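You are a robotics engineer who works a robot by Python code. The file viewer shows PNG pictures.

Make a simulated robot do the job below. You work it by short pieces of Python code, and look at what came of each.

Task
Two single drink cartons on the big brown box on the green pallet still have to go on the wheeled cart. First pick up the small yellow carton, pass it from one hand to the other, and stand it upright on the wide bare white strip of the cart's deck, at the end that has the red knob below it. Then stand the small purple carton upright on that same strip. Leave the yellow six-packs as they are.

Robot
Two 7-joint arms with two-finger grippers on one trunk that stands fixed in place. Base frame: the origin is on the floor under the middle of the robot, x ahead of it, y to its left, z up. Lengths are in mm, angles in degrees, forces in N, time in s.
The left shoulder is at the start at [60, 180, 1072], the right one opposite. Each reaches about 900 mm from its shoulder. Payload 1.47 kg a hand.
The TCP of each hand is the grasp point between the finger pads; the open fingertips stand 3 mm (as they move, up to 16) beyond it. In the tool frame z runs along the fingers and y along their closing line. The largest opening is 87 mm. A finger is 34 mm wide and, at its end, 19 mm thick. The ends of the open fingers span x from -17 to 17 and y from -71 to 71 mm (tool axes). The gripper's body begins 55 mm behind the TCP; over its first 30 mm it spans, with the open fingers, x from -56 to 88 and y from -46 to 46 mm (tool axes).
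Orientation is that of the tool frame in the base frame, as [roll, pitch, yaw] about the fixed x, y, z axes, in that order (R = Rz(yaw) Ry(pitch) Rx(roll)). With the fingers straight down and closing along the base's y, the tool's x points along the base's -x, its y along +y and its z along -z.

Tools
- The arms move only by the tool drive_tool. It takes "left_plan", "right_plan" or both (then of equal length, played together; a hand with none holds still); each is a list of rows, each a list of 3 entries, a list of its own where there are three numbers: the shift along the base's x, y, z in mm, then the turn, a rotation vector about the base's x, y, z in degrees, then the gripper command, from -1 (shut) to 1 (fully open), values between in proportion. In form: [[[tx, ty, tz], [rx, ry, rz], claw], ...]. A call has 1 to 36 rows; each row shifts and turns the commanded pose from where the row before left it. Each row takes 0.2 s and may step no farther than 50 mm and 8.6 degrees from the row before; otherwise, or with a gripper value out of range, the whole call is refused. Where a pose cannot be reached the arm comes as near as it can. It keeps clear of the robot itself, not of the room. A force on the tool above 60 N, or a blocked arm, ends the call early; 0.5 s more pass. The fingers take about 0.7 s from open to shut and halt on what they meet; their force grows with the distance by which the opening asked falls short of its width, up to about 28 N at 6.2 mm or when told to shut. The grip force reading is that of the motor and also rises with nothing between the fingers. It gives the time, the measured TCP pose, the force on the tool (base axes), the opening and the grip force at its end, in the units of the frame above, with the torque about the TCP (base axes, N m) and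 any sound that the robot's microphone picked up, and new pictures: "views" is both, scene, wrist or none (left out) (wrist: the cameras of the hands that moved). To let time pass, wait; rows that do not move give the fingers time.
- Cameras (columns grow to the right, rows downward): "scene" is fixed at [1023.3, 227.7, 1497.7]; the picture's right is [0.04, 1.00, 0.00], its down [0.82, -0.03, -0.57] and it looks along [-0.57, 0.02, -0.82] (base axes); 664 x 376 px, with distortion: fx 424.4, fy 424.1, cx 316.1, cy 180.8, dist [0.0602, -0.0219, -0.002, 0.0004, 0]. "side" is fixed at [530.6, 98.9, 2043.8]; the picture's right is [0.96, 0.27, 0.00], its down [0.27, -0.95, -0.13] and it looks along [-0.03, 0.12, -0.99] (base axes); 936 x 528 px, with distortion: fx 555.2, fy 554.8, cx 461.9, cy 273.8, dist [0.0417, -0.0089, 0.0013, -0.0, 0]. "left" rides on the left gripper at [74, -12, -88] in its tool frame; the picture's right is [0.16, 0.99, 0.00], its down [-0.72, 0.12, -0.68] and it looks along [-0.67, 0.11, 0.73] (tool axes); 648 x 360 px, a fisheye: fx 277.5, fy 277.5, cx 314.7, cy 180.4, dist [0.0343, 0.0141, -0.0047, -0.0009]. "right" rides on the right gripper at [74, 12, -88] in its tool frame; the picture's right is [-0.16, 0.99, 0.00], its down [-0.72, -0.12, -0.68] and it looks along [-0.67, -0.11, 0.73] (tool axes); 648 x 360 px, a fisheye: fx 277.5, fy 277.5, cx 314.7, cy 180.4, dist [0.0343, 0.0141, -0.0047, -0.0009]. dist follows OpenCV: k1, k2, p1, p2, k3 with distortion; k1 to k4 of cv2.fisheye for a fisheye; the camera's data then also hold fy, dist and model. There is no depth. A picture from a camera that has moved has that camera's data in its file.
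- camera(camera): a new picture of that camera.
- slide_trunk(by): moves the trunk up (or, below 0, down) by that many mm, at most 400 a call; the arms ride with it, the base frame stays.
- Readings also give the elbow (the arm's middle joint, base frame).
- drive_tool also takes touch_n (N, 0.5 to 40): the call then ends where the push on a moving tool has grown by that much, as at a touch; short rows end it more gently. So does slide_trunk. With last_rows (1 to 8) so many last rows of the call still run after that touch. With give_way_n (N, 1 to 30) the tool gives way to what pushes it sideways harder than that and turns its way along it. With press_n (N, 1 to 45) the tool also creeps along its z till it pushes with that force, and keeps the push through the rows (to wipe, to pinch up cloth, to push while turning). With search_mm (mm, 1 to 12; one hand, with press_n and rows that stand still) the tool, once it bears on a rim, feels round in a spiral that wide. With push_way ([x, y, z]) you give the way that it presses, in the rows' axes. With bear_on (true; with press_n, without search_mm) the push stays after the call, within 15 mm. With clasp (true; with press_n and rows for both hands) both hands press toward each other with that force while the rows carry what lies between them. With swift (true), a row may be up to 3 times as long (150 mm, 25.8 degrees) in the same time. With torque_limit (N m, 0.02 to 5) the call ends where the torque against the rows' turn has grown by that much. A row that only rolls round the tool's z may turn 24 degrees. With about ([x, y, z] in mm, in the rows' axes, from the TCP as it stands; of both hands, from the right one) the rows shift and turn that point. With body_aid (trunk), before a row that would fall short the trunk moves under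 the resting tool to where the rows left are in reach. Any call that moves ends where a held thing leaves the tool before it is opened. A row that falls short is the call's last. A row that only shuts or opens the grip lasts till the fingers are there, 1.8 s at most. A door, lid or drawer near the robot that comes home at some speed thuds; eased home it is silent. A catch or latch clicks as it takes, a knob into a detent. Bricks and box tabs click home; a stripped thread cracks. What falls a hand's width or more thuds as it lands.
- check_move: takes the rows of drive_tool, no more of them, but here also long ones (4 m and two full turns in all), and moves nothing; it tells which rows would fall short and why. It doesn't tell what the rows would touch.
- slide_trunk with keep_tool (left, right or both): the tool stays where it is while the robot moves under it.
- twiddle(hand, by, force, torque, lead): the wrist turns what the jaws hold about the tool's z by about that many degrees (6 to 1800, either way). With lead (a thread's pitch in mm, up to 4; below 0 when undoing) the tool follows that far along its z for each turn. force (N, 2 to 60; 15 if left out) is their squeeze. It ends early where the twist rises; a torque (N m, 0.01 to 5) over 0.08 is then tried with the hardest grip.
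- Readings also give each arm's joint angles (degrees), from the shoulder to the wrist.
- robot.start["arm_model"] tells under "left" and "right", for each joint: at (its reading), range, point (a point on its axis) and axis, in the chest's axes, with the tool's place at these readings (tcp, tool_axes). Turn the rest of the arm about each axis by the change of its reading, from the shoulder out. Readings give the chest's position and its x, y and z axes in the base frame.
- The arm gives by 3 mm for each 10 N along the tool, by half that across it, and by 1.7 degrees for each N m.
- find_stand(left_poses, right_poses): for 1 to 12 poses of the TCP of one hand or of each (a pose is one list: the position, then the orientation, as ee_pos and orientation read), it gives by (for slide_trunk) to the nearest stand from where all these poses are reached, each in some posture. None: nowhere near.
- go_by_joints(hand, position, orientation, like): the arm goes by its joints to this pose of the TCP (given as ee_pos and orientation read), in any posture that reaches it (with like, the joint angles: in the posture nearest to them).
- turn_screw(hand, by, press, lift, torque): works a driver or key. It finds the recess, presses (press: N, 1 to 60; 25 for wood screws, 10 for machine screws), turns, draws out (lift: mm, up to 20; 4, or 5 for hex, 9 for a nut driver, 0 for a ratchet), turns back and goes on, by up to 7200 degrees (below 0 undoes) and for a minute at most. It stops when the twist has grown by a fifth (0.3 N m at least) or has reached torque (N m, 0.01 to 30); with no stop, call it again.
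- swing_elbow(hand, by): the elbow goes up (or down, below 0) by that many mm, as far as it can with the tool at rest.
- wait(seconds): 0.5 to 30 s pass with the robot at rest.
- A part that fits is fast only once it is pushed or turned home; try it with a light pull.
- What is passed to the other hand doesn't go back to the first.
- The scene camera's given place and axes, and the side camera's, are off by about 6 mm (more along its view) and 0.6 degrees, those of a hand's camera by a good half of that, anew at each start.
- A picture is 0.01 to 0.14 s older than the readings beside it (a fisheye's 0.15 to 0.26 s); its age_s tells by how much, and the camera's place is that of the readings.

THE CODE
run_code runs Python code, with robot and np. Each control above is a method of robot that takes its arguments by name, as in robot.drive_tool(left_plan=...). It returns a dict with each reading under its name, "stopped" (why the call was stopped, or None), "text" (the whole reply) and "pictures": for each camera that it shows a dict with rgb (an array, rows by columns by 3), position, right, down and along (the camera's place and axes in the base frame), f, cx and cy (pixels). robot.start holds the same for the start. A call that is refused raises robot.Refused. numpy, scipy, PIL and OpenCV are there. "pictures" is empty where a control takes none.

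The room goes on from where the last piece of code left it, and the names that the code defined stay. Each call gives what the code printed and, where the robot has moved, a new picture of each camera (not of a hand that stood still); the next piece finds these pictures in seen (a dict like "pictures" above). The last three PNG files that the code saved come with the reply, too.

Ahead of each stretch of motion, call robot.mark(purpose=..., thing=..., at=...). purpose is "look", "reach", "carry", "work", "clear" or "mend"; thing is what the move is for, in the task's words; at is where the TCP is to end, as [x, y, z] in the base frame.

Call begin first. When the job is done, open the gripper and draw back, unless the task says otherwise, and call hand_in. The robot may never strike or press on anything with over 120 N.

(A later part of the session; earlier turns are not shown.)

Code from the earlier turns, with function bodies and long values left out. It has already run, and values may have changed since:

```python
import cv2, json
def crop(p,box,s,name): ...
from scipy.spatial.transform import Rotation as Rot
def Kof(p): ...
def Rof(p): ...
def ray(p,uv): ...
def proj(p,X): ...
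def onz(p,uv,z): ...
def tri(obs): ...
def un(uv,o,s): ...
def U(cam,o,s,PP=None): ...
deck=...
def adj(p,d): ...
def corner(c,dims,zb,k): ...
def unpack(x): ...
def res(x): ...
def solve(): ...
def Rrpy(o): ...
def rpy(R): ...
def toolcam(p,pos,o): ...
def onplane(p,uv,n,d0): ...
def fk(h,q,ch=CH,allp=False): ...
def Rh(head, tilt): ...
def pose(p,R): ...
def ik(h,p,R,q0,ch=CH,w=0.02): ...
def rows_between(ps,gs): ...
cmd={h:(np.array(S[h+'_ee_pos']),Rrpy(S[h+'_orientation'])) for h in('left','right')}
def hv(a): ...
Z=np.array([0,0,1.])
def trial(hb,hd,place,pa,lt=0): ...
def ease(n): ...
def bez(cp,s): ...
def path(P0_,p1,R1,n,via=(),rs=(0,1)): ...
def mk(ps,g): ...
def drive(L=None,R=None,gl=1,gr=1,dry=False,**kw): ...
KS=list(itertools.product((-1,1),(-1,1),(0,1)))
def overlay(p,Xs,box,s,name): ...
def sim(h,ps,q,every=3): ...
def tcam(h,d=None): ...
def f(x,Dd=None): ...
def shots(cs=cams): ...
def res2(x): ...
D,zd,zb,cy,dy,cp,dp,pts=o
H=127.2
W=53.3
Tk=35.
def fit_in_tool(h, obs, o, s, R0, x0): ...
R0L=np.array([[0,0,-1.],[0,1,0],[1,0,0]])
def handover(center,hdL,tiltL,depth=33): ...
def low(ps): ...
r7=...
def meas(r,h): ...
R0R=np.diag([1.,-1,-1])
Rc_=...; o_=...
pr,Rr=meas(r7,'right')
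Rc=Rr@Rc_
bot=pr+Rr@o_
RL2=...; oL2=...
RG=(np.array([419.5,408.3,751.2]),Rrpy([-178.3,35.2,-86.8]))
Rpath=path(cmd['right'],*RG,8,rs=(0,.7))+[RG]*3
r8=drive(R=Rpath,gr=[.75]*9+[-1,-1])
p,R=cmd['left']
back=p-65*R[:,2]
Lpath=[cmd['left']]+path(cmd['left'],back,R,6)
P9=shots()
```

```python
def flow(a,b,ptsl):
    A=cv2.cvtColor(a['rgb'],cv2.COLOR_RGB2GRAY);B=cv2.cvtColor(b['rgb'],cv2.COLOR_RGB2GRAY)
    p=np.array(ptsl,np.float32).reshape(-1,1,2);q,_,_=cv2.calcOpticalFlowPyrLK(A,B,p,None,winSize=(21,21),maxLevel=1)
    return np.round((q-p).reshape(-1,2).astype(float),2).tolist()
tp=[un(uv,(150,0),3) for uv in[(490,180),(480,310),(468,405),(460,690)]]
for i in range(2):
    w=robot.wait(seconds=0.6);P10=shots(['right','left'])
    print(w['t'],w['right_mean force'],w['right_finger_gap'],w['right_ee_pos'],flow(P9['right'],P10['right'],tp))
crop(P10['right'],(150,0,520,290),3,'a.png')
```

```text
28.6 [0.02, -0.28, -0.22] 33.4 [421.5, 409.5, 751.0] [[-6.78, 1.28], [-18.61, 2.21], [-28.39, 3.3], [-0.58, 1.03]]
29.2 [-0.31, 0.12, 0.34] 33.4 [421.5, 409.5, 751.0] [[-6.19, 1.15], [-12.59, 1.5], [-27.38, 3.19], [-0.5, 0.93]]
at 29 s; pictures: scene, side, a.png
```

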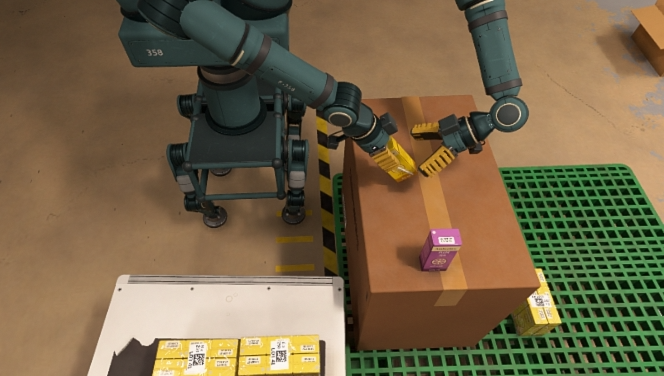

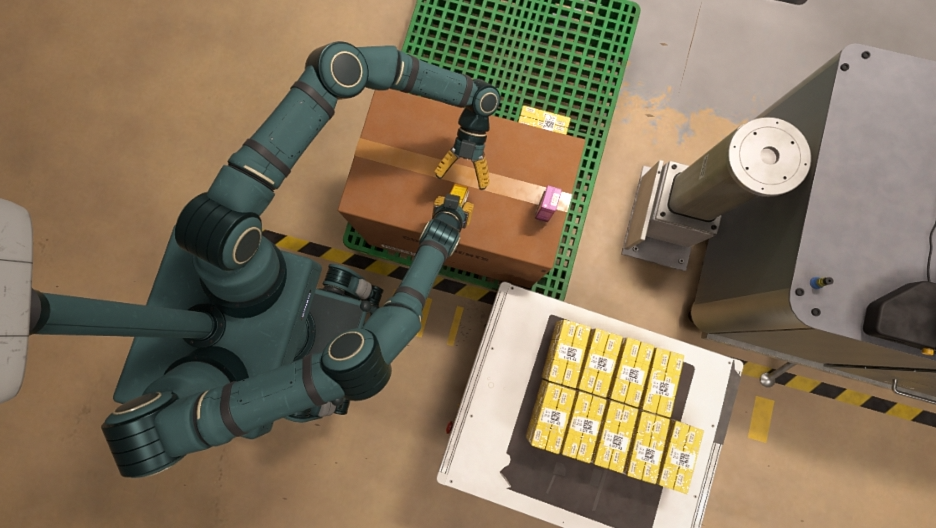

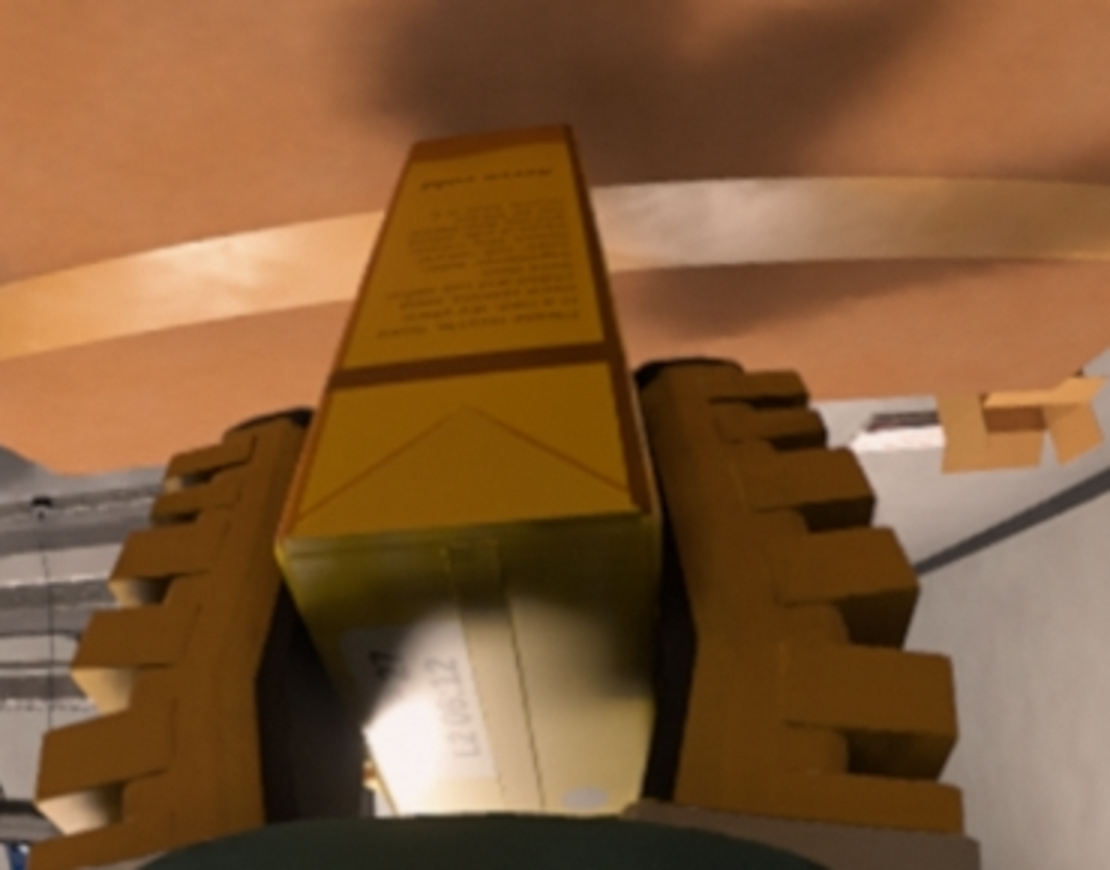

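```python
def shift(a,b,c,r=14):
    A=cv2.cvtColor(a['rgb'],cv2.COLOR_RGB2GRAY).astype(np.float32);B=cv2.cvtColor(b['rgb'],cv2.COLOR_RGB2GRAY).astype(np.float32)
    x,y=int(c[0]),int(c[1]);M=np.array([[1,0,x-r],[0,1,y-r]],np.float32)
    try: cc,M=cv2.findTransformECC(A[y-r:y+r,x-r:x+r].copy(),B,M,cv2.MOTION_TRANSLATION,(3,100,1e-6),None,3)
    except Exception as e: return None
    return round(float(M[0,2]-x+r),2),round(float(M[1,2]-y+r),2)
tp=[un(uv,(150,0),3) for uv in[(415,145),(565,130),(480,310),(468,405),(285,540),(650,515),(460,690),(850,650)]]
print([shift(P9['right'],P10['right'],c) for c in tp])
tl=[un(uv,(150,0),3) for uv in[(530,265),(690,60),(470,640),(340,440)]]
print([shift(P9['left'],P10['left'],c) for c in tl])
oR,RcR=fit_in_tool('right',{(1,-1,0):(570,124),(1,1,0):(412,143),(1,-1,1):(663,512),(1,1,1):(273,546)},(150,0),3,R0R,[0,0,94])
pr,Rr=meas(w,'right')
print([ (pr+Rr@(oR+RcR@np.array([k[0]*W/2,k[1]*Tk/2,0]))).round(1).tolist() for k in KS[::2]])
print(w['text'])
crop(P10['left'],(150,0,520,290),3,'c.png')
```

```text
[(-0.12, 0.06), (0.01, -0.14), (0.04, -0.27), (-0.07, 0.1), (0.03, 0.02), (-0.02, 0.09), (0.0, 0.09), (-0.02, 0.06)]
[(-0.46, -1.83), (-1.97, -0.47), (-0.44, -3.4), (0.88, -2.28)]
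[ 1.6  2.9 93.4 -0.7 -0.   1.6] [ 0.5 -0.  -0.6  0.1 -0.1 -0.   0.1 -0. ]
[[400.1, 482.9, 688.8], [435.1, 483.8, 688.6], [401.0, 439.3, 658.3], [436.0, 440.1, 658.1]]
t: 29.2
left_ee_pos: [417.3, 481.5, 748.5]
left_orientation: [-179.6, 55.0, 90.2]
left_contact_force: [0.2, 0.4, 0.1]
left_mean force: [0.01, -0.02, 0.15]
left_moment: [0.03, -0.03, 0.02]
left_finger_gap: 75.0
left_finger_force: 2.5
left_joint angles: [77.4, 70.1, 45.8, 68.4, -19.7, 80.8, -128.2]
left_elbow: [164.2, 530.7, 1050.9]
right_ee_pos: [421.5, 409.5, 751.0]
right_orientation: [-178.6, 34.9, -86.9]
right_contact_force: [0.2, -0.8, 0.4]
right_mean force: [-0.31, 0.12, 0.34]
right_moment: [-0.06, -0.01, -0.01]
right_finger_gap: 33.4
right_finger_force: 30.0
right_joint angles: [-30.1, 92.5, 28.2, 68.1, -51.7, 18.9, -16.2]
right_elbow: [362.0, 22.2, 1092.0]
trunk travel left (down, up): [-72.0, 158.0]
chest position: [30.7, 0.1, 1073.9]
chest axes: [[1.0, 0.0, -0.0001], [0.0, 1.0, -0.0001], [0.0001, 0.0001, 1.0]]
at 29 s; pictures: c.png
```

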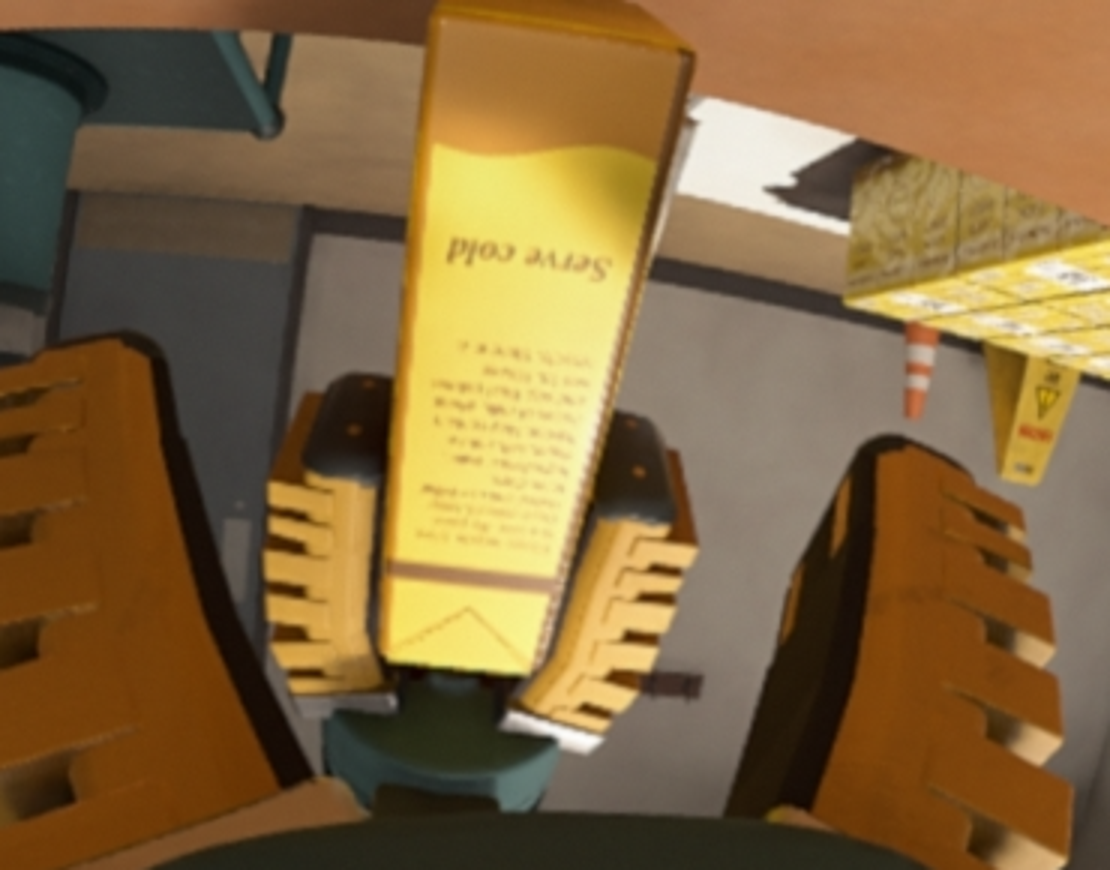

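```python
placeY=np.array([652,-70,zd])
RY=Rh(88,0)@Rot.from_rotvec(np.radians([0.7,0,0])).as_matrix()
pY=placeY-RY@oR;print(pY,rpy(RY),(RY@RcR)[:,2].round(3).tolist())
Rpath=path(cmd['right'],pY+22*Z,RY,30,via=[np.array([590,290,790.]),pY+230*Z],rs=(0.05,.7))
for p,R in Rpath[::2]:
    c=np.array([p+R@(oR+RcR@np.array([k[0]*W/2,k[1]*Tk/2,0])) for k in KS[::2]]);print(p,'ymax',c[:,1].max().round(),'zmin',c[:,2].min().round())
sim('right',Rpath+[(pY,RY)],w['right_joint angles'],5)
drive(R=Rpath+[(pY-4*Z,RY)],gr=-1,dry=True)
```

```text
[653.8 -68.5 544.4] [-179.3    0.   -92. ] [-0.0, -0.0, 1.0]
[419.5 408.3 751.2] ymax 483.0 zmin 659.0
[426.  403.6 752.7] ymax 478.0 zmin 660.0
[443.6 389.4 756.5] ymax 462.0 zmin 663.0
[468.8 364.8 761.3] ymax 434.0 zmin 666.0
[497.7 329.7 765.6] ymax 393.0 zmin 669.0
[527.3 285.1 767.9] ymax 342.0 zmin 670.0
[555.6 232.9 766.8] ymax 283.0 zmin 669.0
[581.3 175.9 761. ] ymax 218.0 zmin 664.0
[603.6 117.2 749.3] ymax 152.0 zmin 653.0
[622.   60.2 730.4] ymax 90.0 zmin 636.0
[636.2   9.3 703.5] ymax 36.0 zmin 610.0
[645.9 -30.4 669. ] ymax -4.0 zmin 576.0
[651.2 -55.  631. ] ymax -29.0 zmin 538.0
[653.3 -65.6 597.3] ymax -39.0 zmin 504.0
[653.8 -68.3 574.5] ymax -42.0 zmin 481.0
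[653.8 -68.5 566.4] ymax -42.0 zmin 473.0
0 [-30.4  92.1  27.4  69.  -51.9  17.7 -15.4] 0.0 elbow [ 364.   23. 1098.] wrist [420. 297. 908.]
5 [-26.   90.7  29.3  68.3 -51.2  23.7 -20.1] 0.0 elbow [ 379.   -2. 1099.] wrist [455. 276. 922.]
10 [-19.1  85.7  28.2  67.6 -49.7  37.3 -26.7] 0.0 elbow [ 400.  -49. 1115.] wrist [526. 216. 948.]
15 [-11.1  80.9  23.   68.2 -50.6  47.2 -33.3] 0.0 elbow [ 416. -108. 1125.] wrist [590. 120. 947.]
20 [ -1.7  81.6  17.5  65.7 -53.6  48.6 -41.6] 0.0 elbow [ 425. -165. 1098.] wrist [634.   9. 896.]
25 [  6.   91.7  16.3  53.8 -54.9  46.1 -51.6] 0.0 elbow [ 422. -189. 1020.] wrist [650. -62. 806.]
30 [  7.1  99.8  16.9  43.  -54.5  46.6 -56.6] 0.0 elbow [ 412. -177.  971.] wrist [651. -68. 759.]
31 [  7.1 104.7  17.9  35.8 -53.9  47.6 -59.9] 0.0 elbow [ 402. -165.  944.] wrist [651. -68. 737.]
max dq 7.3
rows 31 max step 32.0 2.7
check: every row is in reach
at 29 s; pictures: scene, side
```

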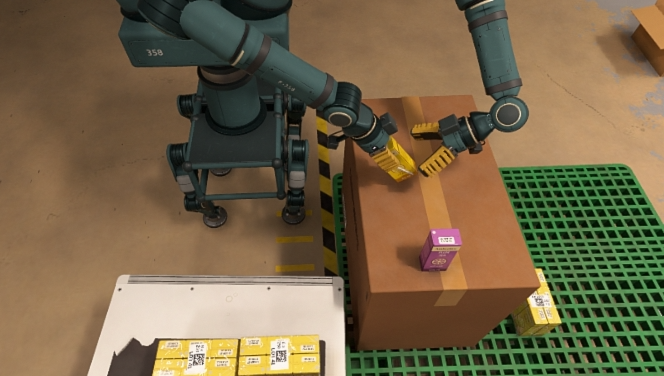

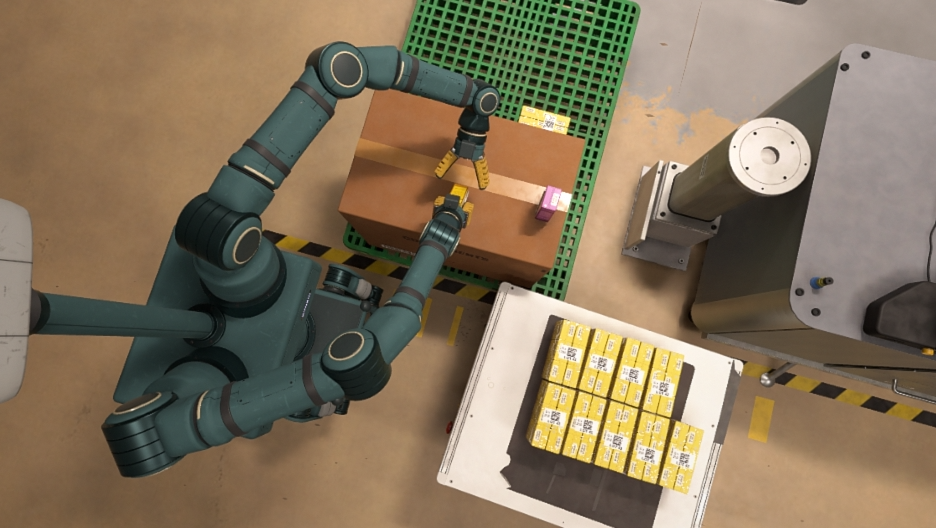

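```python
placeY=np.array([652,-125,zd]);pY=placeY-RY@oR
Rpath=path(cmd['right'],pY+16*Z,RY,33,via=[np.array([600,290,790.]),pY+230*Z],rs=(0.05,.7))
robot.mark(purpose='carry',thing='small yellow carton',at=pY.tolist())
r11=drive(R=Rpath+[Rpath[-1]]*2,gr=-1)
if r11:
    P11=shots();crop(P11['right'],(150,0,520,290),3,'a.png');crop(P11['scene'],(70,200,330,376),4,'b.png')
    print([shift(P10['right'],P11['right'],c) for c in tp])
```

```text
rows 35 max step 31.4 2.5
check: every row is in reach
t: 36.2
left_ee_pos: [417.6, 481.4, 748.6]
left_orientation: [-179.6, 55.0, 90.2]
left_contact_force: [0.8, 0.9, -0.1]
left_mean force: [0.43, -0.03, -0.09]
left_moment: [0.02, -0.01, 0.02]
left_finger_gap: 75.0
left_finger_force: 2.3
left_joint angles: [77.4, 70.1, 45.8, 68.3, -19.6, 80.8, -128.2]
left_elbow: [164.2, 530.7, 1050.9]
right_ee_pos: [653.5, -121.7, 559.9]
right_orientation: [-179.4, -0.1, -92.3]
right_contact_force: [-0.6, -0.1, -1.8]
right_mean force: [-0.15, 0.0, -2.46]
right_moment: [0.0, 0.03, -0.03]
right_finger_gap: 33.4
right_finger_force: 29.9
right_joint angles: [12.0, 97.7, 16.0, 44.8, -54.0, 45.1, -60.7]
right_elbow: [412.1, -210.1, 971.7]
right joints allow a turn about the tool's z of: [260.0, -110.0]
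trunk travel left (down, up): [-72.0, 158.0]
chest position: [30.8, -0.0, 1073.7]
chest axes: [[1.0, 0.0, -0.0002], [0.0, 1.0, 0.0], [0.0002, 0.0, 1.0]]
[(1.27, -1.12), None, (0.06, -0.34), (1.69, -0.18), (0.38, 0.07), (-0.17, 1.87), (5.21, 22.48), (-1.54, 0.84)]
at 36 s; pictures: scene, right, side, a.png, b.png
```

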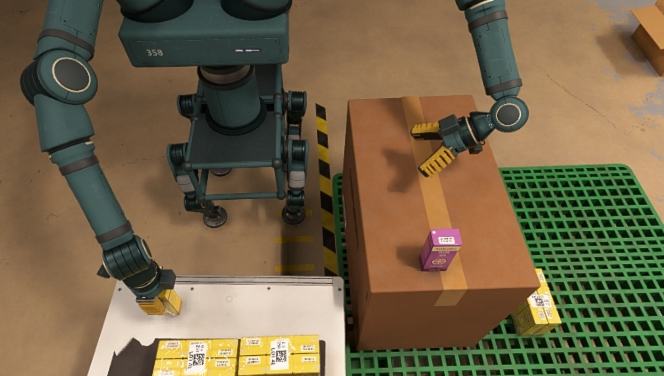

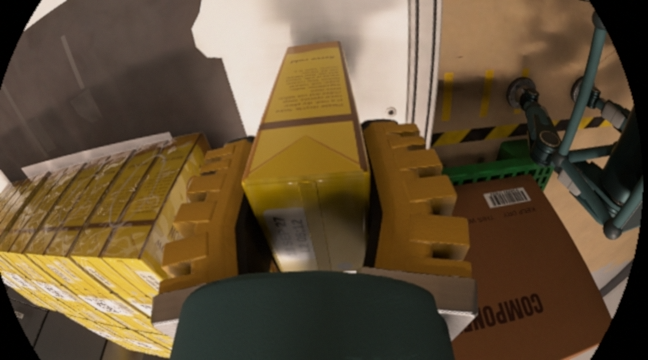

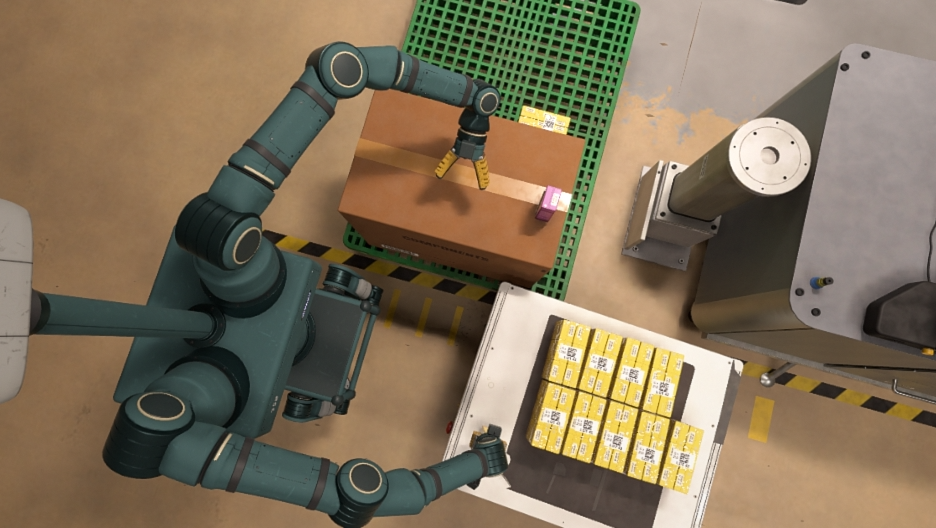

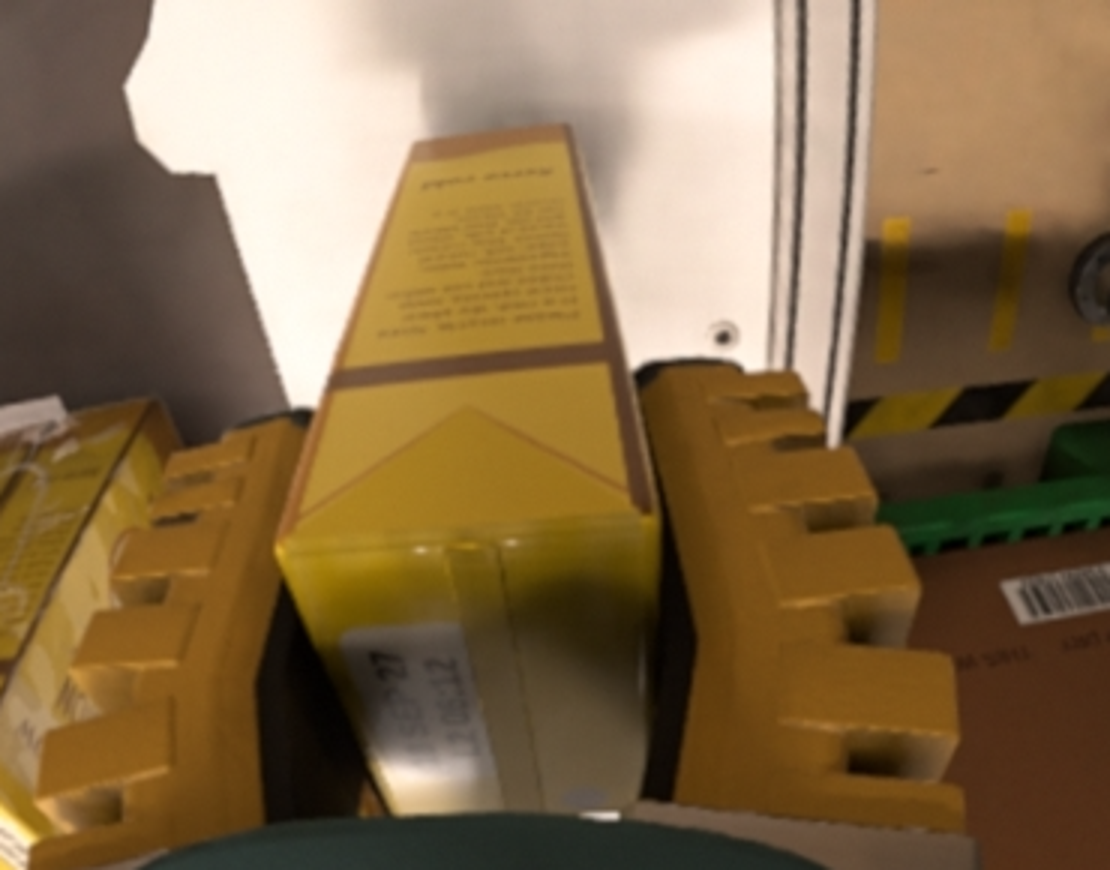

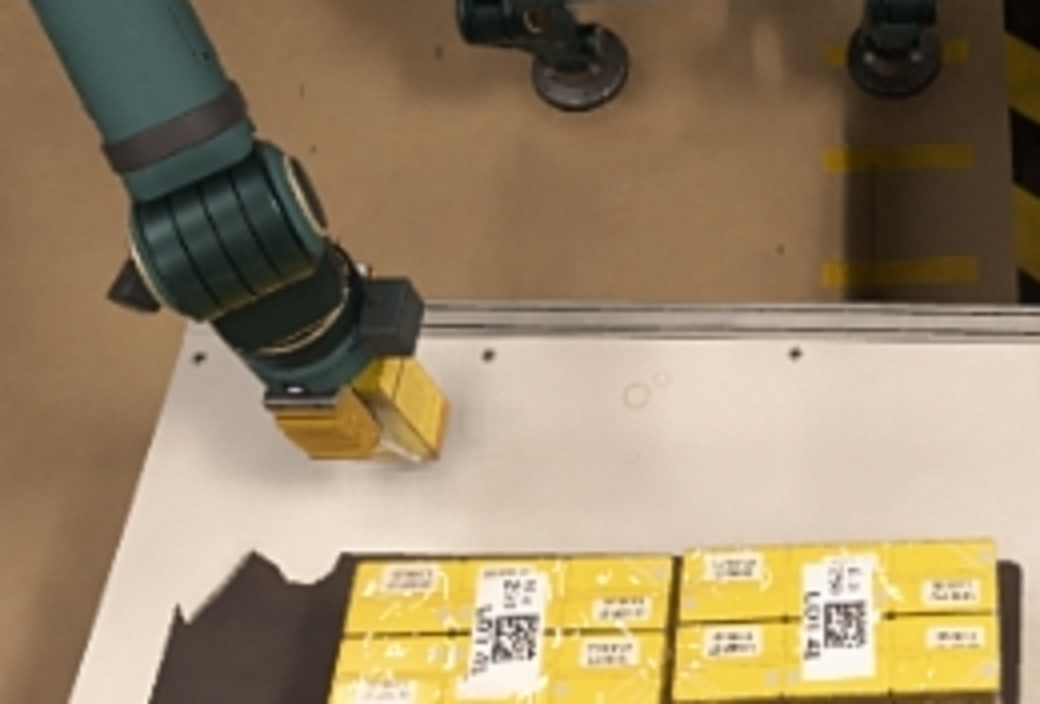

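```python
q11=U('right',(150,0),3,P11)
for k,ob in(('s2',q11(724,336)),('m1',q11(123,88))): print(k,tri([(adj(p,D[c]),uv) for c,p,uv in deck[k]+[ob]*3]))
p,R=cmd['right']
Rpath=[(p-d*Z,R) for d in(0,4,8,11,13,15,17,19,21,23)]
robot.mark(purpose='carry',thing='small yellow carton',at=pY.tolist())
r12=drive(R=Rpath,gr=-1,touch_n=2.5)
P12=shots();crop(P12['right'],(150,0,520,290),3,'a.png')
```

```text
s2 (array([600.6, -81.6, 450.2]), [1.3, 1.7, 0.1, 1.0, 1.1, 1.1, 1.1])
m1 (array([ 714.8, -188.7,  474.9]), [8.1, 11.2, 12.0, 15.8, 9.8, 9.8, 9.8])
rows 9 max step 4.0 0.0
check: every row is in reach
t: 37.9
left_ee_pos: [417.5, 481.4, 748.6]
left_orientation: [-179.6, 55.0, 90.2]
left_contact_force: [-0.6, 0.5, -0.4]
left_moment: [0.02, 0.0, 0.03]
left_finger_gap: 75.0
left_finger_force: 2.2
left_joint angles: [77.4, 70.1, 45.8, 68.3, -19.6, 80.8, -128.2]
left_elbow: [164.2, 530.7, 1050.9]
right_ee_pos: [653.2, -123.4, 545.7]
right_orientation: [-179.4, -0.1, -92.3]
right_contact_force: [1.1, 0.2, -3.5]
right_moment: [0.0, 0.01, 0.0]
right_finger_gap: 33.4
right_finger_force: 29.7
right_joint angles: [12.1, 100.3, 16.2, 41.2, -53.6, 45.5, -62.3]
right_elbow: [407.0, -206.0, 955.1]
right joints allow a turn about the tool's z of: [260.0, -110.0]
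trunk travel left (down, up): [-71.0, 159.0]
chest position: [30.7, -0.0, 1073.7]
chest axes: [[1.0, 0.0, -0.0001], [0.0, 1.0, 0.0], [0.0001, 0.0, 1.0]]
stopped in row 6 (right hand): the force on the tool changed by as much as was asked; the commanded pose now lies on the row's line, as far along as the tool got
at 38 s; pictures: scene, right, side, a.png
```

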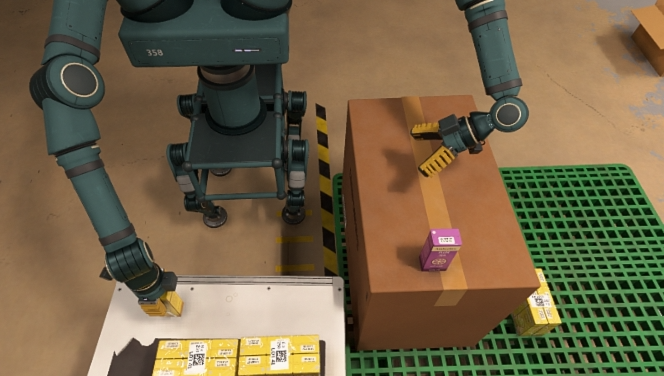

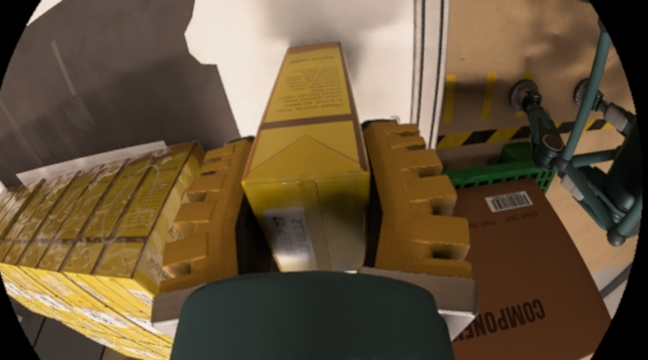

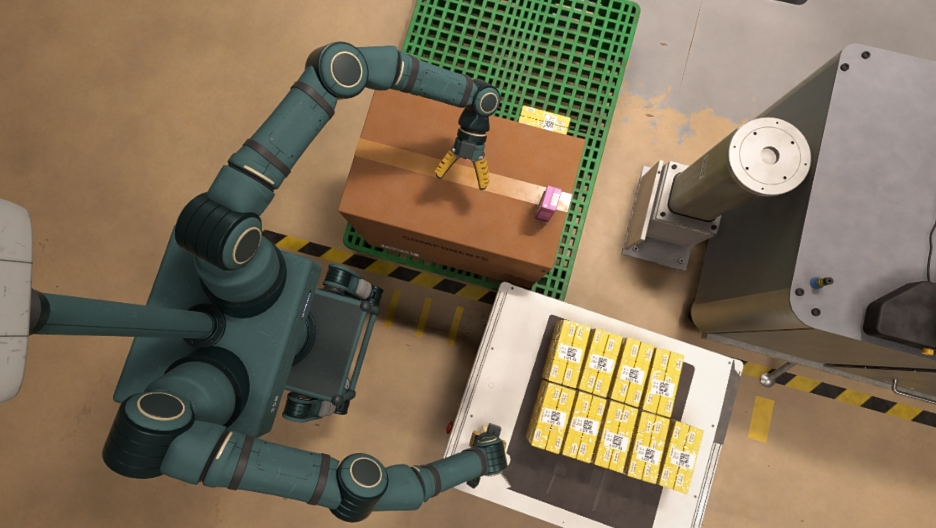

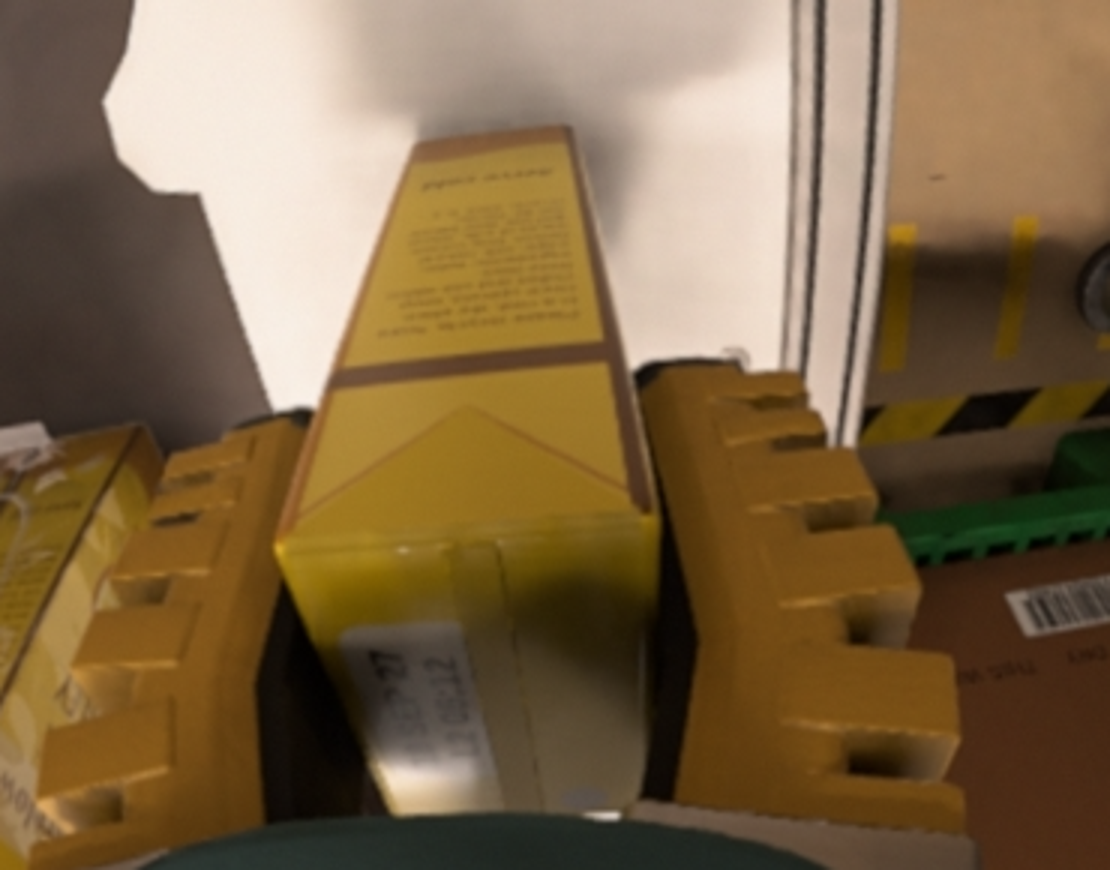

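```python
p,R=cmd['right']
r13=drive(R=[(p-d*Z,R) for d in(0,2,2,2,2)],gr=-1)
```

```text
rows 4 max step 2.0 0.0
check: every row is in reach
t: 38.8
left_ee_pos: [417.3, 481.4, 748.7]
left_orientation: [-179.7, 55.1, 90.2]
left_contact_force: [0.4, -0.2, 0.3]
left_mean force: [0.15, 0.28, 0.13]
left_moment: [0.01, -0.01, -0.01]
left_finger_gap: 75.0
left_finger_force: 2.3
left_joint angles: [77.4, 70.1, 45.8, 68.3, -19.7, 80.8, -128.2]
left_elbow: [164.2, 530.7, 1050.9]
right_ee_pos: [655.2, -122.0, 546.4]
right_orientation: [-179.5, -0.1, -92.3]
right_contact_force: [-1.0, -1.1, 2.3]
right_mean force: [-1.78, -0.42, 2.35]
right_moment: [0.03, 0.02, 0.03]
right_finger_gap: 33.4
right_finger_force: 30.0
right_joint angles: [12.0, 100.7, 16.4, 40.4, -53.4, 45.9, -62.9]
right_elbow: [405.2, -202.7, 953.4]
right joints allow a turn about the tool's z of: [260.0, -110.0]
trunk travel left (down, up): [-71.0, 159.0]
chest position: [30.4, -0.0, 1073.7]
chest axes: [[1.0, 0.0, 0.0002], [0.0, 1.0, 0.0], [-0.0002, 0.0, 1.0]]
at 39 s; pictures: scene, side
```

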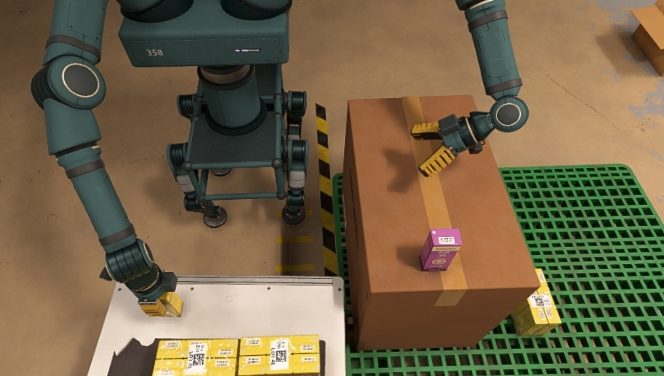

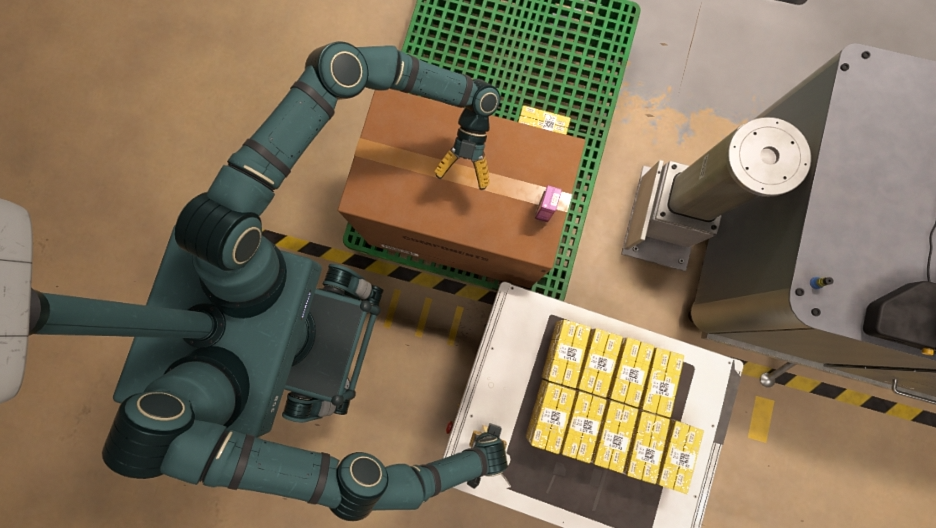

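```python
p,R=cmd['right'];rest=np.array([590,-190,730.])
Rpath=[cmd['right']]*2+path(cmd['right'],rest,R,12,via=[p+110*Z,p+140*Z])
print([ (q-p).round().tolist() for q,_ in Rpath[2:9]])
robot.mark(purpose='clear',thing='small yellow carton',at=rest.tolist())
r14=drive(R=Rpath,gr=[.1]+[.8]*13)
P14=shots();crop(P14['scene'],(70,200,330,376),4,'b.png')
```

```text
[[0.0, 0.0, 0.0], [-0.0, -0.0, 4.0], [-0.0, -0.0, 17.0], [-0.0, -0.0, 35.0], [-1.0, -1.0, 59.0], [-2.0, -2.0, 85.0], [-7.0, -7.0, 112.0]]
rows 14 max step 28.0 0.0
check: every row is in reach
t: 43.0
left_ee_pos: [417.4, 481.4, 748.7]
left_orientation: [-179.6, 55.0, 90.2]
left_contact_force: [0.0, 0.1, -0.6]
left_moment: [0.01, 0.0, 0.0]
left_finger_gap: 75.0
left_finger_force: 2.7
left_joint angles: [77.4, 70.2, 45.8, 68.2, -19.7, 80.8, -128.2]
left_elbow: [164.2, 530.7, 1050.9]
right_ee_pos: [591.9, -190.3, 729.9]
right_orientation: [-179.4, -0.1, -92.2]
right_contact_force: [0.7, 0.2, -0.6]
right_moment: [0.0, 0.03, 0.0]
right_finger_gap: 79.1
right_finger_force: 1.5
right_joint angles: [15.8, 62.8, 13.2, 89.4, -56.4, 38.6, -49.6]
right_elbow: [391.0, -304.7, 1172.2]
right joints allow a turn about the tool's z of: [300.0, -130.0]
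trunk travel left (down, up): [-71.0, 159.0]
chest position: [30.8, 0.0, 1072.7]
chest axes: [[1.0, 0.0, 0.0001], [0.0, 1.0, 0.0], [-0.0001, 0.0, 1.0]]
at 43 s; pictures: scene, right, side, b.png
```

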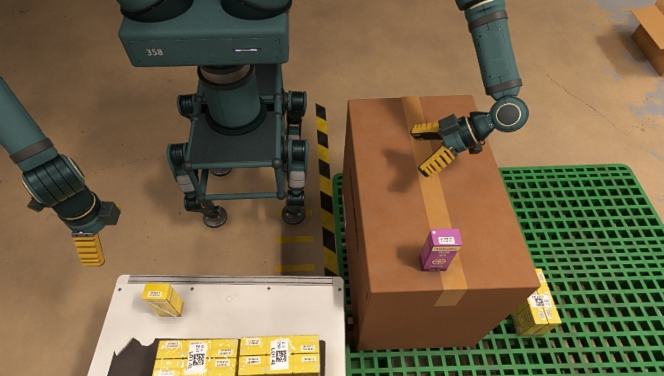

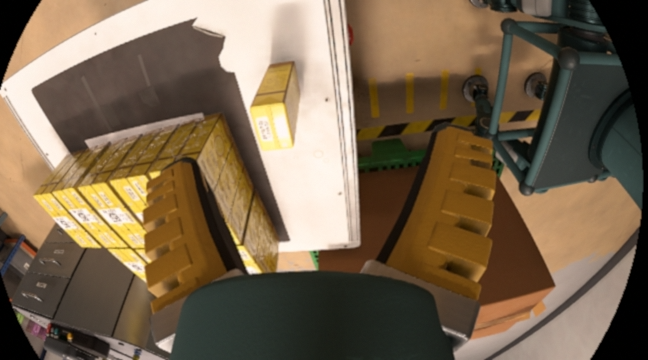

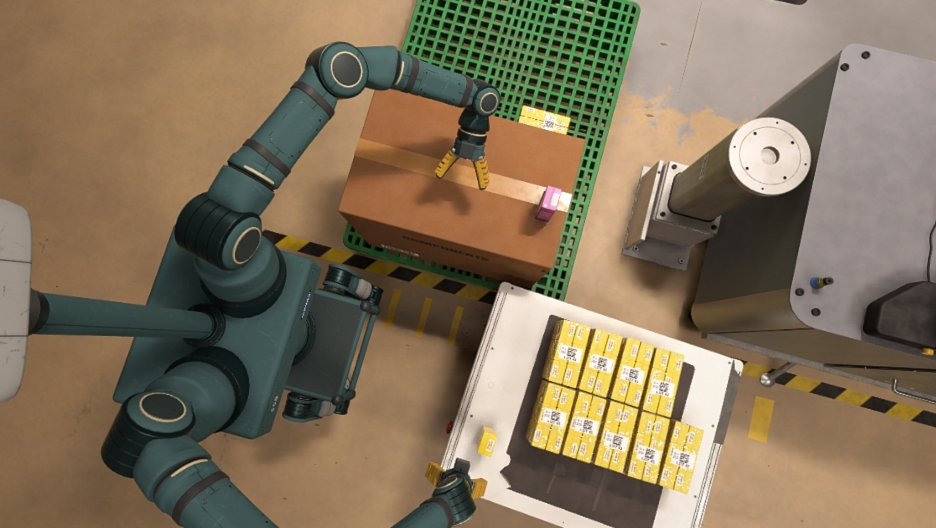

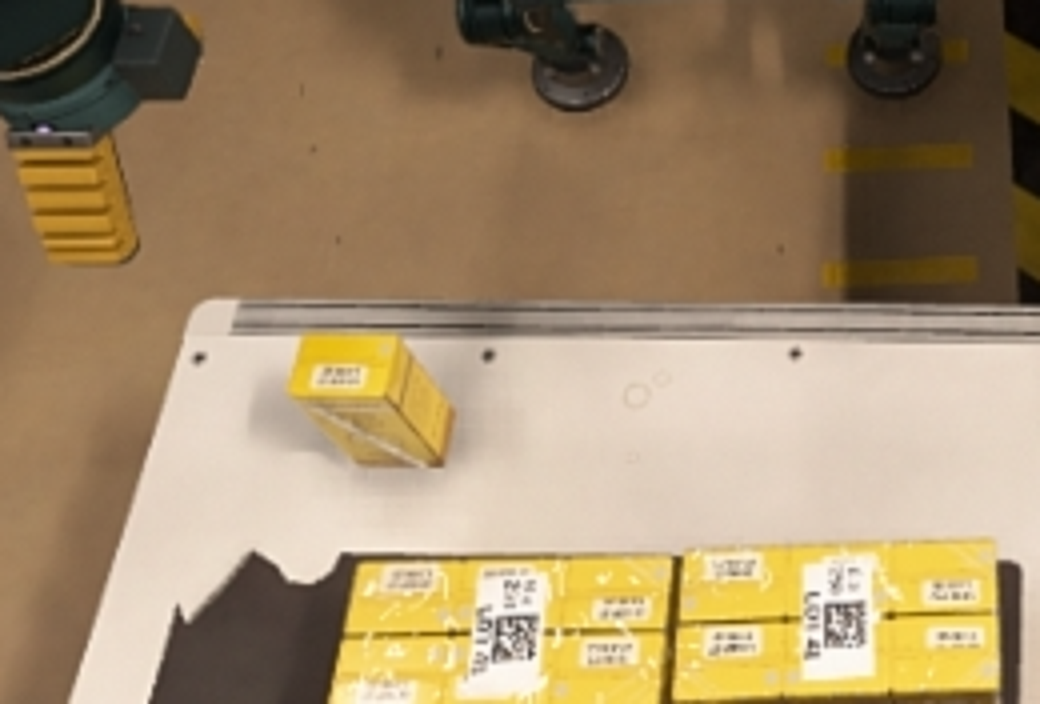

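```python
RPu=Rh(cp[2]-180,0);gP=np.r_[cp[:2],zb+H-33.5];preP=gP+65*Z
Lpath=path(cmd['left'],preP,RPu,14,via=[np.array([470,485,840.]),preP+60*Z],rs=(0,.9))
print([q.round().tolist() for q,_ in Lpath])
pl=np.array([660,130,542.])
c=robot.check_move(left_plan=rows_between(Lpath+[(gP,RPu),(gP+45*Z,RPu),(np.array([650,290,760.]),RPu),(pl+100*Z,RPu),(pl,RPu)],[.7]*19))['text'];print(c)
sim('left',[cmd['left'],(preP,RPu),(gP,RPu),(pl+100*Z,RPu),(pl,RPu)],r14['left_joint angles'],1)
if 'every row is in reach' in c:
    robot.mark(purpose='reach',thing='small purple carton',at=gP.tolist())
    r15=drive(L=Lpath+[Lpath[-1]],gl=.7)
    P15=shots();overlay(adj(P15['left'],D['left']),[corner(cp,dp,zb,k) for k in KS],(250,0,390,200),5,'a.png')
```

```text
[[420.0, 483.0, 750.0], [422.0, 483.0, 753.0], [428.0, 483.0, 762.0], [438.0, 484.0, 775.0], [454.0, 484.0, 789.0], [474.0, 485.0, 802.0], [499.0, 486.0, 814.0], [525.0, 487.0, 822.0], [553.0, 488.0, 827.0], [579.0, 489.0, 828.0], [603.0, 490.0, 824.0], [623.0, 491.0, 816.0], [634.0, 491.0, 804.0], [637.0, 491.0, 794.0], [637.0, 491.0, 790.0]]
every row is in reach
0 [  77.4   70.3   45.9   68.   -19.6   80.8 -128.4] 0.0 elbow [ 163.  530. 1050.] wrist [420. 641. 860.]
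1 [ 40.9  65.8  28.3  52.1 -49.4  63.2 -98.8] 0.1 elbow [ 334.  420. 1113.] wrist [637. 491. 983.]
2 [  40.8   73.7   27.1   45.8  -50.6   60.2 -100.5] 0.0 elbow [ 343.  412. 1064.] wrist [637. 491. 918.]
3 [ 13.1  85.6  19.4  58.5 -57.3  48.2 -58.8] 0.1 elbow [ 420.  244. 1043.] wrist [660. 130. 834.]
4 [ 13.3 103.6  20.8  34.7 -56.3  49.1 -68.9] 0.1 elbow [400. 201. 938.] wrist [660. 130. 734.]
max dq 41.7
rows 15 max step 27.9 6.5
check: every row is in reach
t: 46.1
left_ee_pos: [636.8, 491.2, 788.8]
left_orientation: [-179.9, 0.0, 89.0]
left_contact_force: [0.6, 1.0, 0.1]
left_moment: [-0.01, 0.02, 0.01]
left_finger_gap: 75.0
left_finger_force: 2.1
left_joint angles: [40.0, 65.6, 26.2, 51.8, -47.4, 62.9, -99.6]
left_elbow: [333.7, 415.5, 1113.6]
right_ee_pos: [592.2, -190.0, 730.1]
right_orientation: [-179.4, -0.1, -92.3]
right_contact_force: [0.7, 0.0, 0.0]
right_moment: [0.01, 0.0, 0.02]
right_finger_gap: 79.1
right_finger_force: 1.3
right_joint angles: [15.8, 62.8, 13.2, 89.4, -56.4, 38.7, -49.6]
right_elbow: [391.0, -304.7, 1172.2]
left joints allow a turn about the tool's z of: [80.0, -300.0]
trunk travel left (down, up): [-71.0, 159.0]
chest position: [31.0, 0.0, 1072.7]
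chest axes: [[1.0, 0.0, -0.0001], [0.0, 1.0, 0.0], [0.0001, 0.0, 1.0]]
[654.3 464.3 631.5] [418. 395.]
[654.3 464.3 758.3] [478. 840.]
[619.8 464.8 631.5] [230. 369.]
[619.8 464.8 758.3] [161. 803.]
[655.1 517.8 631.5] [476. 111.]
[655.1 517.8 758.3] [608. 381.]
[620.6 518.4 631.5] [270.  79.]
[620.6 518.4 758.3] [214. 319.]
at 46 s; pictures: scene, left, side, a.png
```

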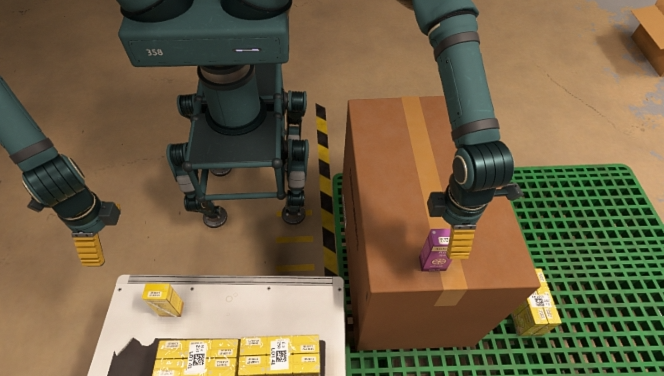

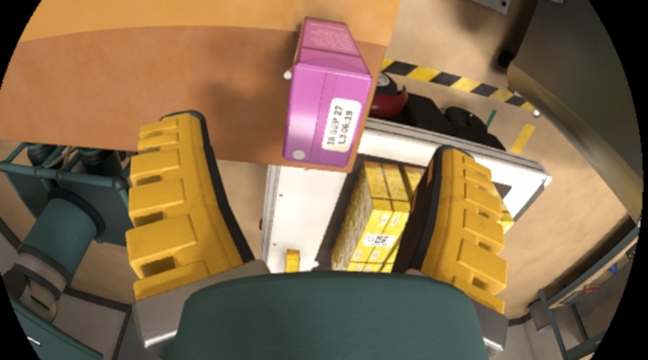

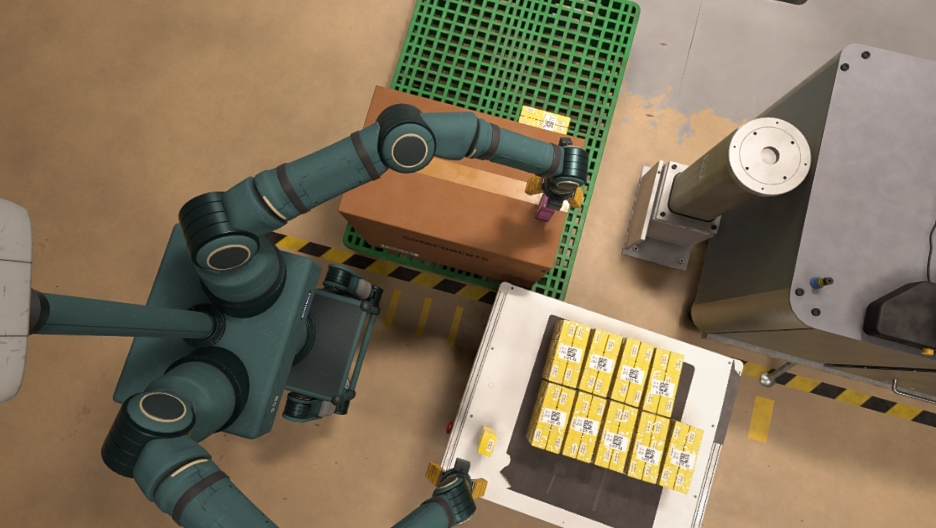

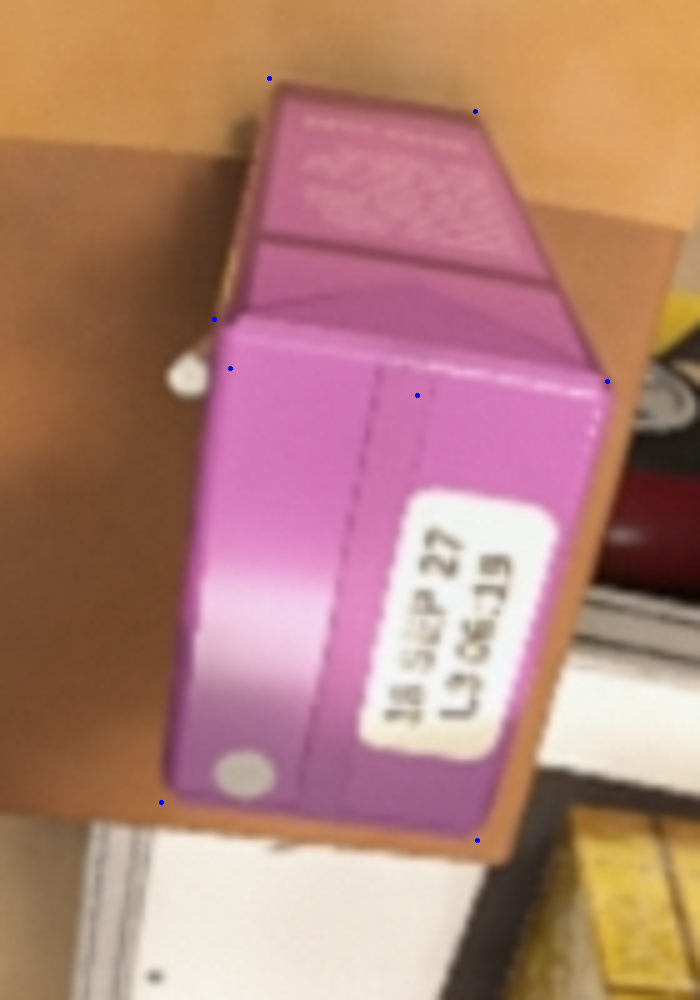

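```python
gP=gP+np.array([.4,0,0])
Lpath=path(cmd['left'],gP,RPu,7);Lpath+=[Lpath[-1]]*3
robot.mark(purpose='reach',thing='small purple carton',at=gP.tolist())
r16=drive(L=Lpath,gl=[.7]*8+[-1,-1])
P16=shots(['left']);crop(P16['left'],(150,0,520,290),3,'a.png')
if r16 and not r16['stopped'] and 30<r16['left_finger_gap']<41:
    robot.mark(purpose='carry',thing='small purple carton',at=(gP+15*Z).tolist())
    Lpath=path(cmd['left'],gP+15*Z,RPu,4);Lpath+=[Lpath[-1]]*4
    r17=drive(L=Lpath,gl=-1)
    P17=shots(['left']);crop(P17['left'],(150,0,520,290),3,'b.png')
```

```text
rows 10 max step 13.8 0.0
check: every row is in reach
t: 49.6
left_ee_pos: [638.8, 489.4, 724.9]
left_orientation: [-179.6, 0.1, 89.2]
left_contact_force: [-0.3, 0.0, 3.2]
left_mean force: [-0.09, -0.24, 1.26]
left_moment: [0.04, 0.13, 0.0]
left_finger_gap: 33.6
left_finger_force: 28.2
left_joint angles: [40.4, 73.7, 26.8, 45.5, -50.2, 60.9, -100.5]
left_elbow: [343.4, 409.4, 1062.4]
right_ee_pos: [592.1, -190.1, 730.1]
right_orientation: [-179.4, -0.1, -92.2]
right_contact_force: [0.0, 0.5, -1.0]
right_mean force: [0.15, 0.03, -0.1]
right_moment: [0.02, 0.01, 0.02]
right_finger_gap: 79.1
right_finger_force: 1.2
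right_joint angles: [15.8, 62.7, 13.3, 89.4, -56.3, 38.7, -49.6]
right_elbow: [391.0, -304.7, 1172.2]
left joints allow a turn about the tool's z of: [70.0, -300.0]
trunk travel left (down, up): [-71.0, 159.0]
chest position: [29.9, -0.7, 1072.1]
chest axes: [[1.0, 0.0, 0.0002], [0.0, 1.0, 0.0002], [-0.0002, -0.0002, 1.0]]
rows 8 max step 5.2 0.0
check: every row is in reach
t: 51.3
left_ee_pos: [635.5, 491.7, 738.6]
left_orientation: [-179.5, 0.1, 89.1]
left_contact_force: [-0.3, 1.1, -3.1]
left_mean force: [-0.09, 0.02, -2.55]
left_moment: [0.02, 0.03, -0.04]
left_finger_gap: 33.0
left_finger_force: 27.1
left_joint angles: [40.6, 71.6, 26.9, 47.5, -49.9, 61.1, -100.1]
left_elbow: [338.9, 417.4, 1078.8]
right_ee_pos: [592.3, -189.9, 730.0]
right_orientation: [-179.4, -0.1, -92.2]
right_contact_force: [0.2, 0.0, 0.3]
right_mean force: [0.09, -0.13, 0.08]
right_moment: [0.02, -0.01, 0.03]
right_finger_gap: 79.1
right_finger_force: 1.5
right_joint angles: [15.8, 62.7, 13.3, 89.4, -56.3, 38.7, -49.6]
right_elbow: [391.0, -304.7, 1172.2]
left joints allow a turn about the tool's z of: [70.0, -300.0]
trunk travel left (down, up): [-71.0, 159.0]
chest position: [30.3, -0.4, 1072.1]
chest axes: [[1.0, 0.0, -0.0002], [0.0, 1.0, -0.0001], [0.0002, 0.0001, 1.0]]
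at 51 s; pictures: scene, left, side, a.png, b.png
```

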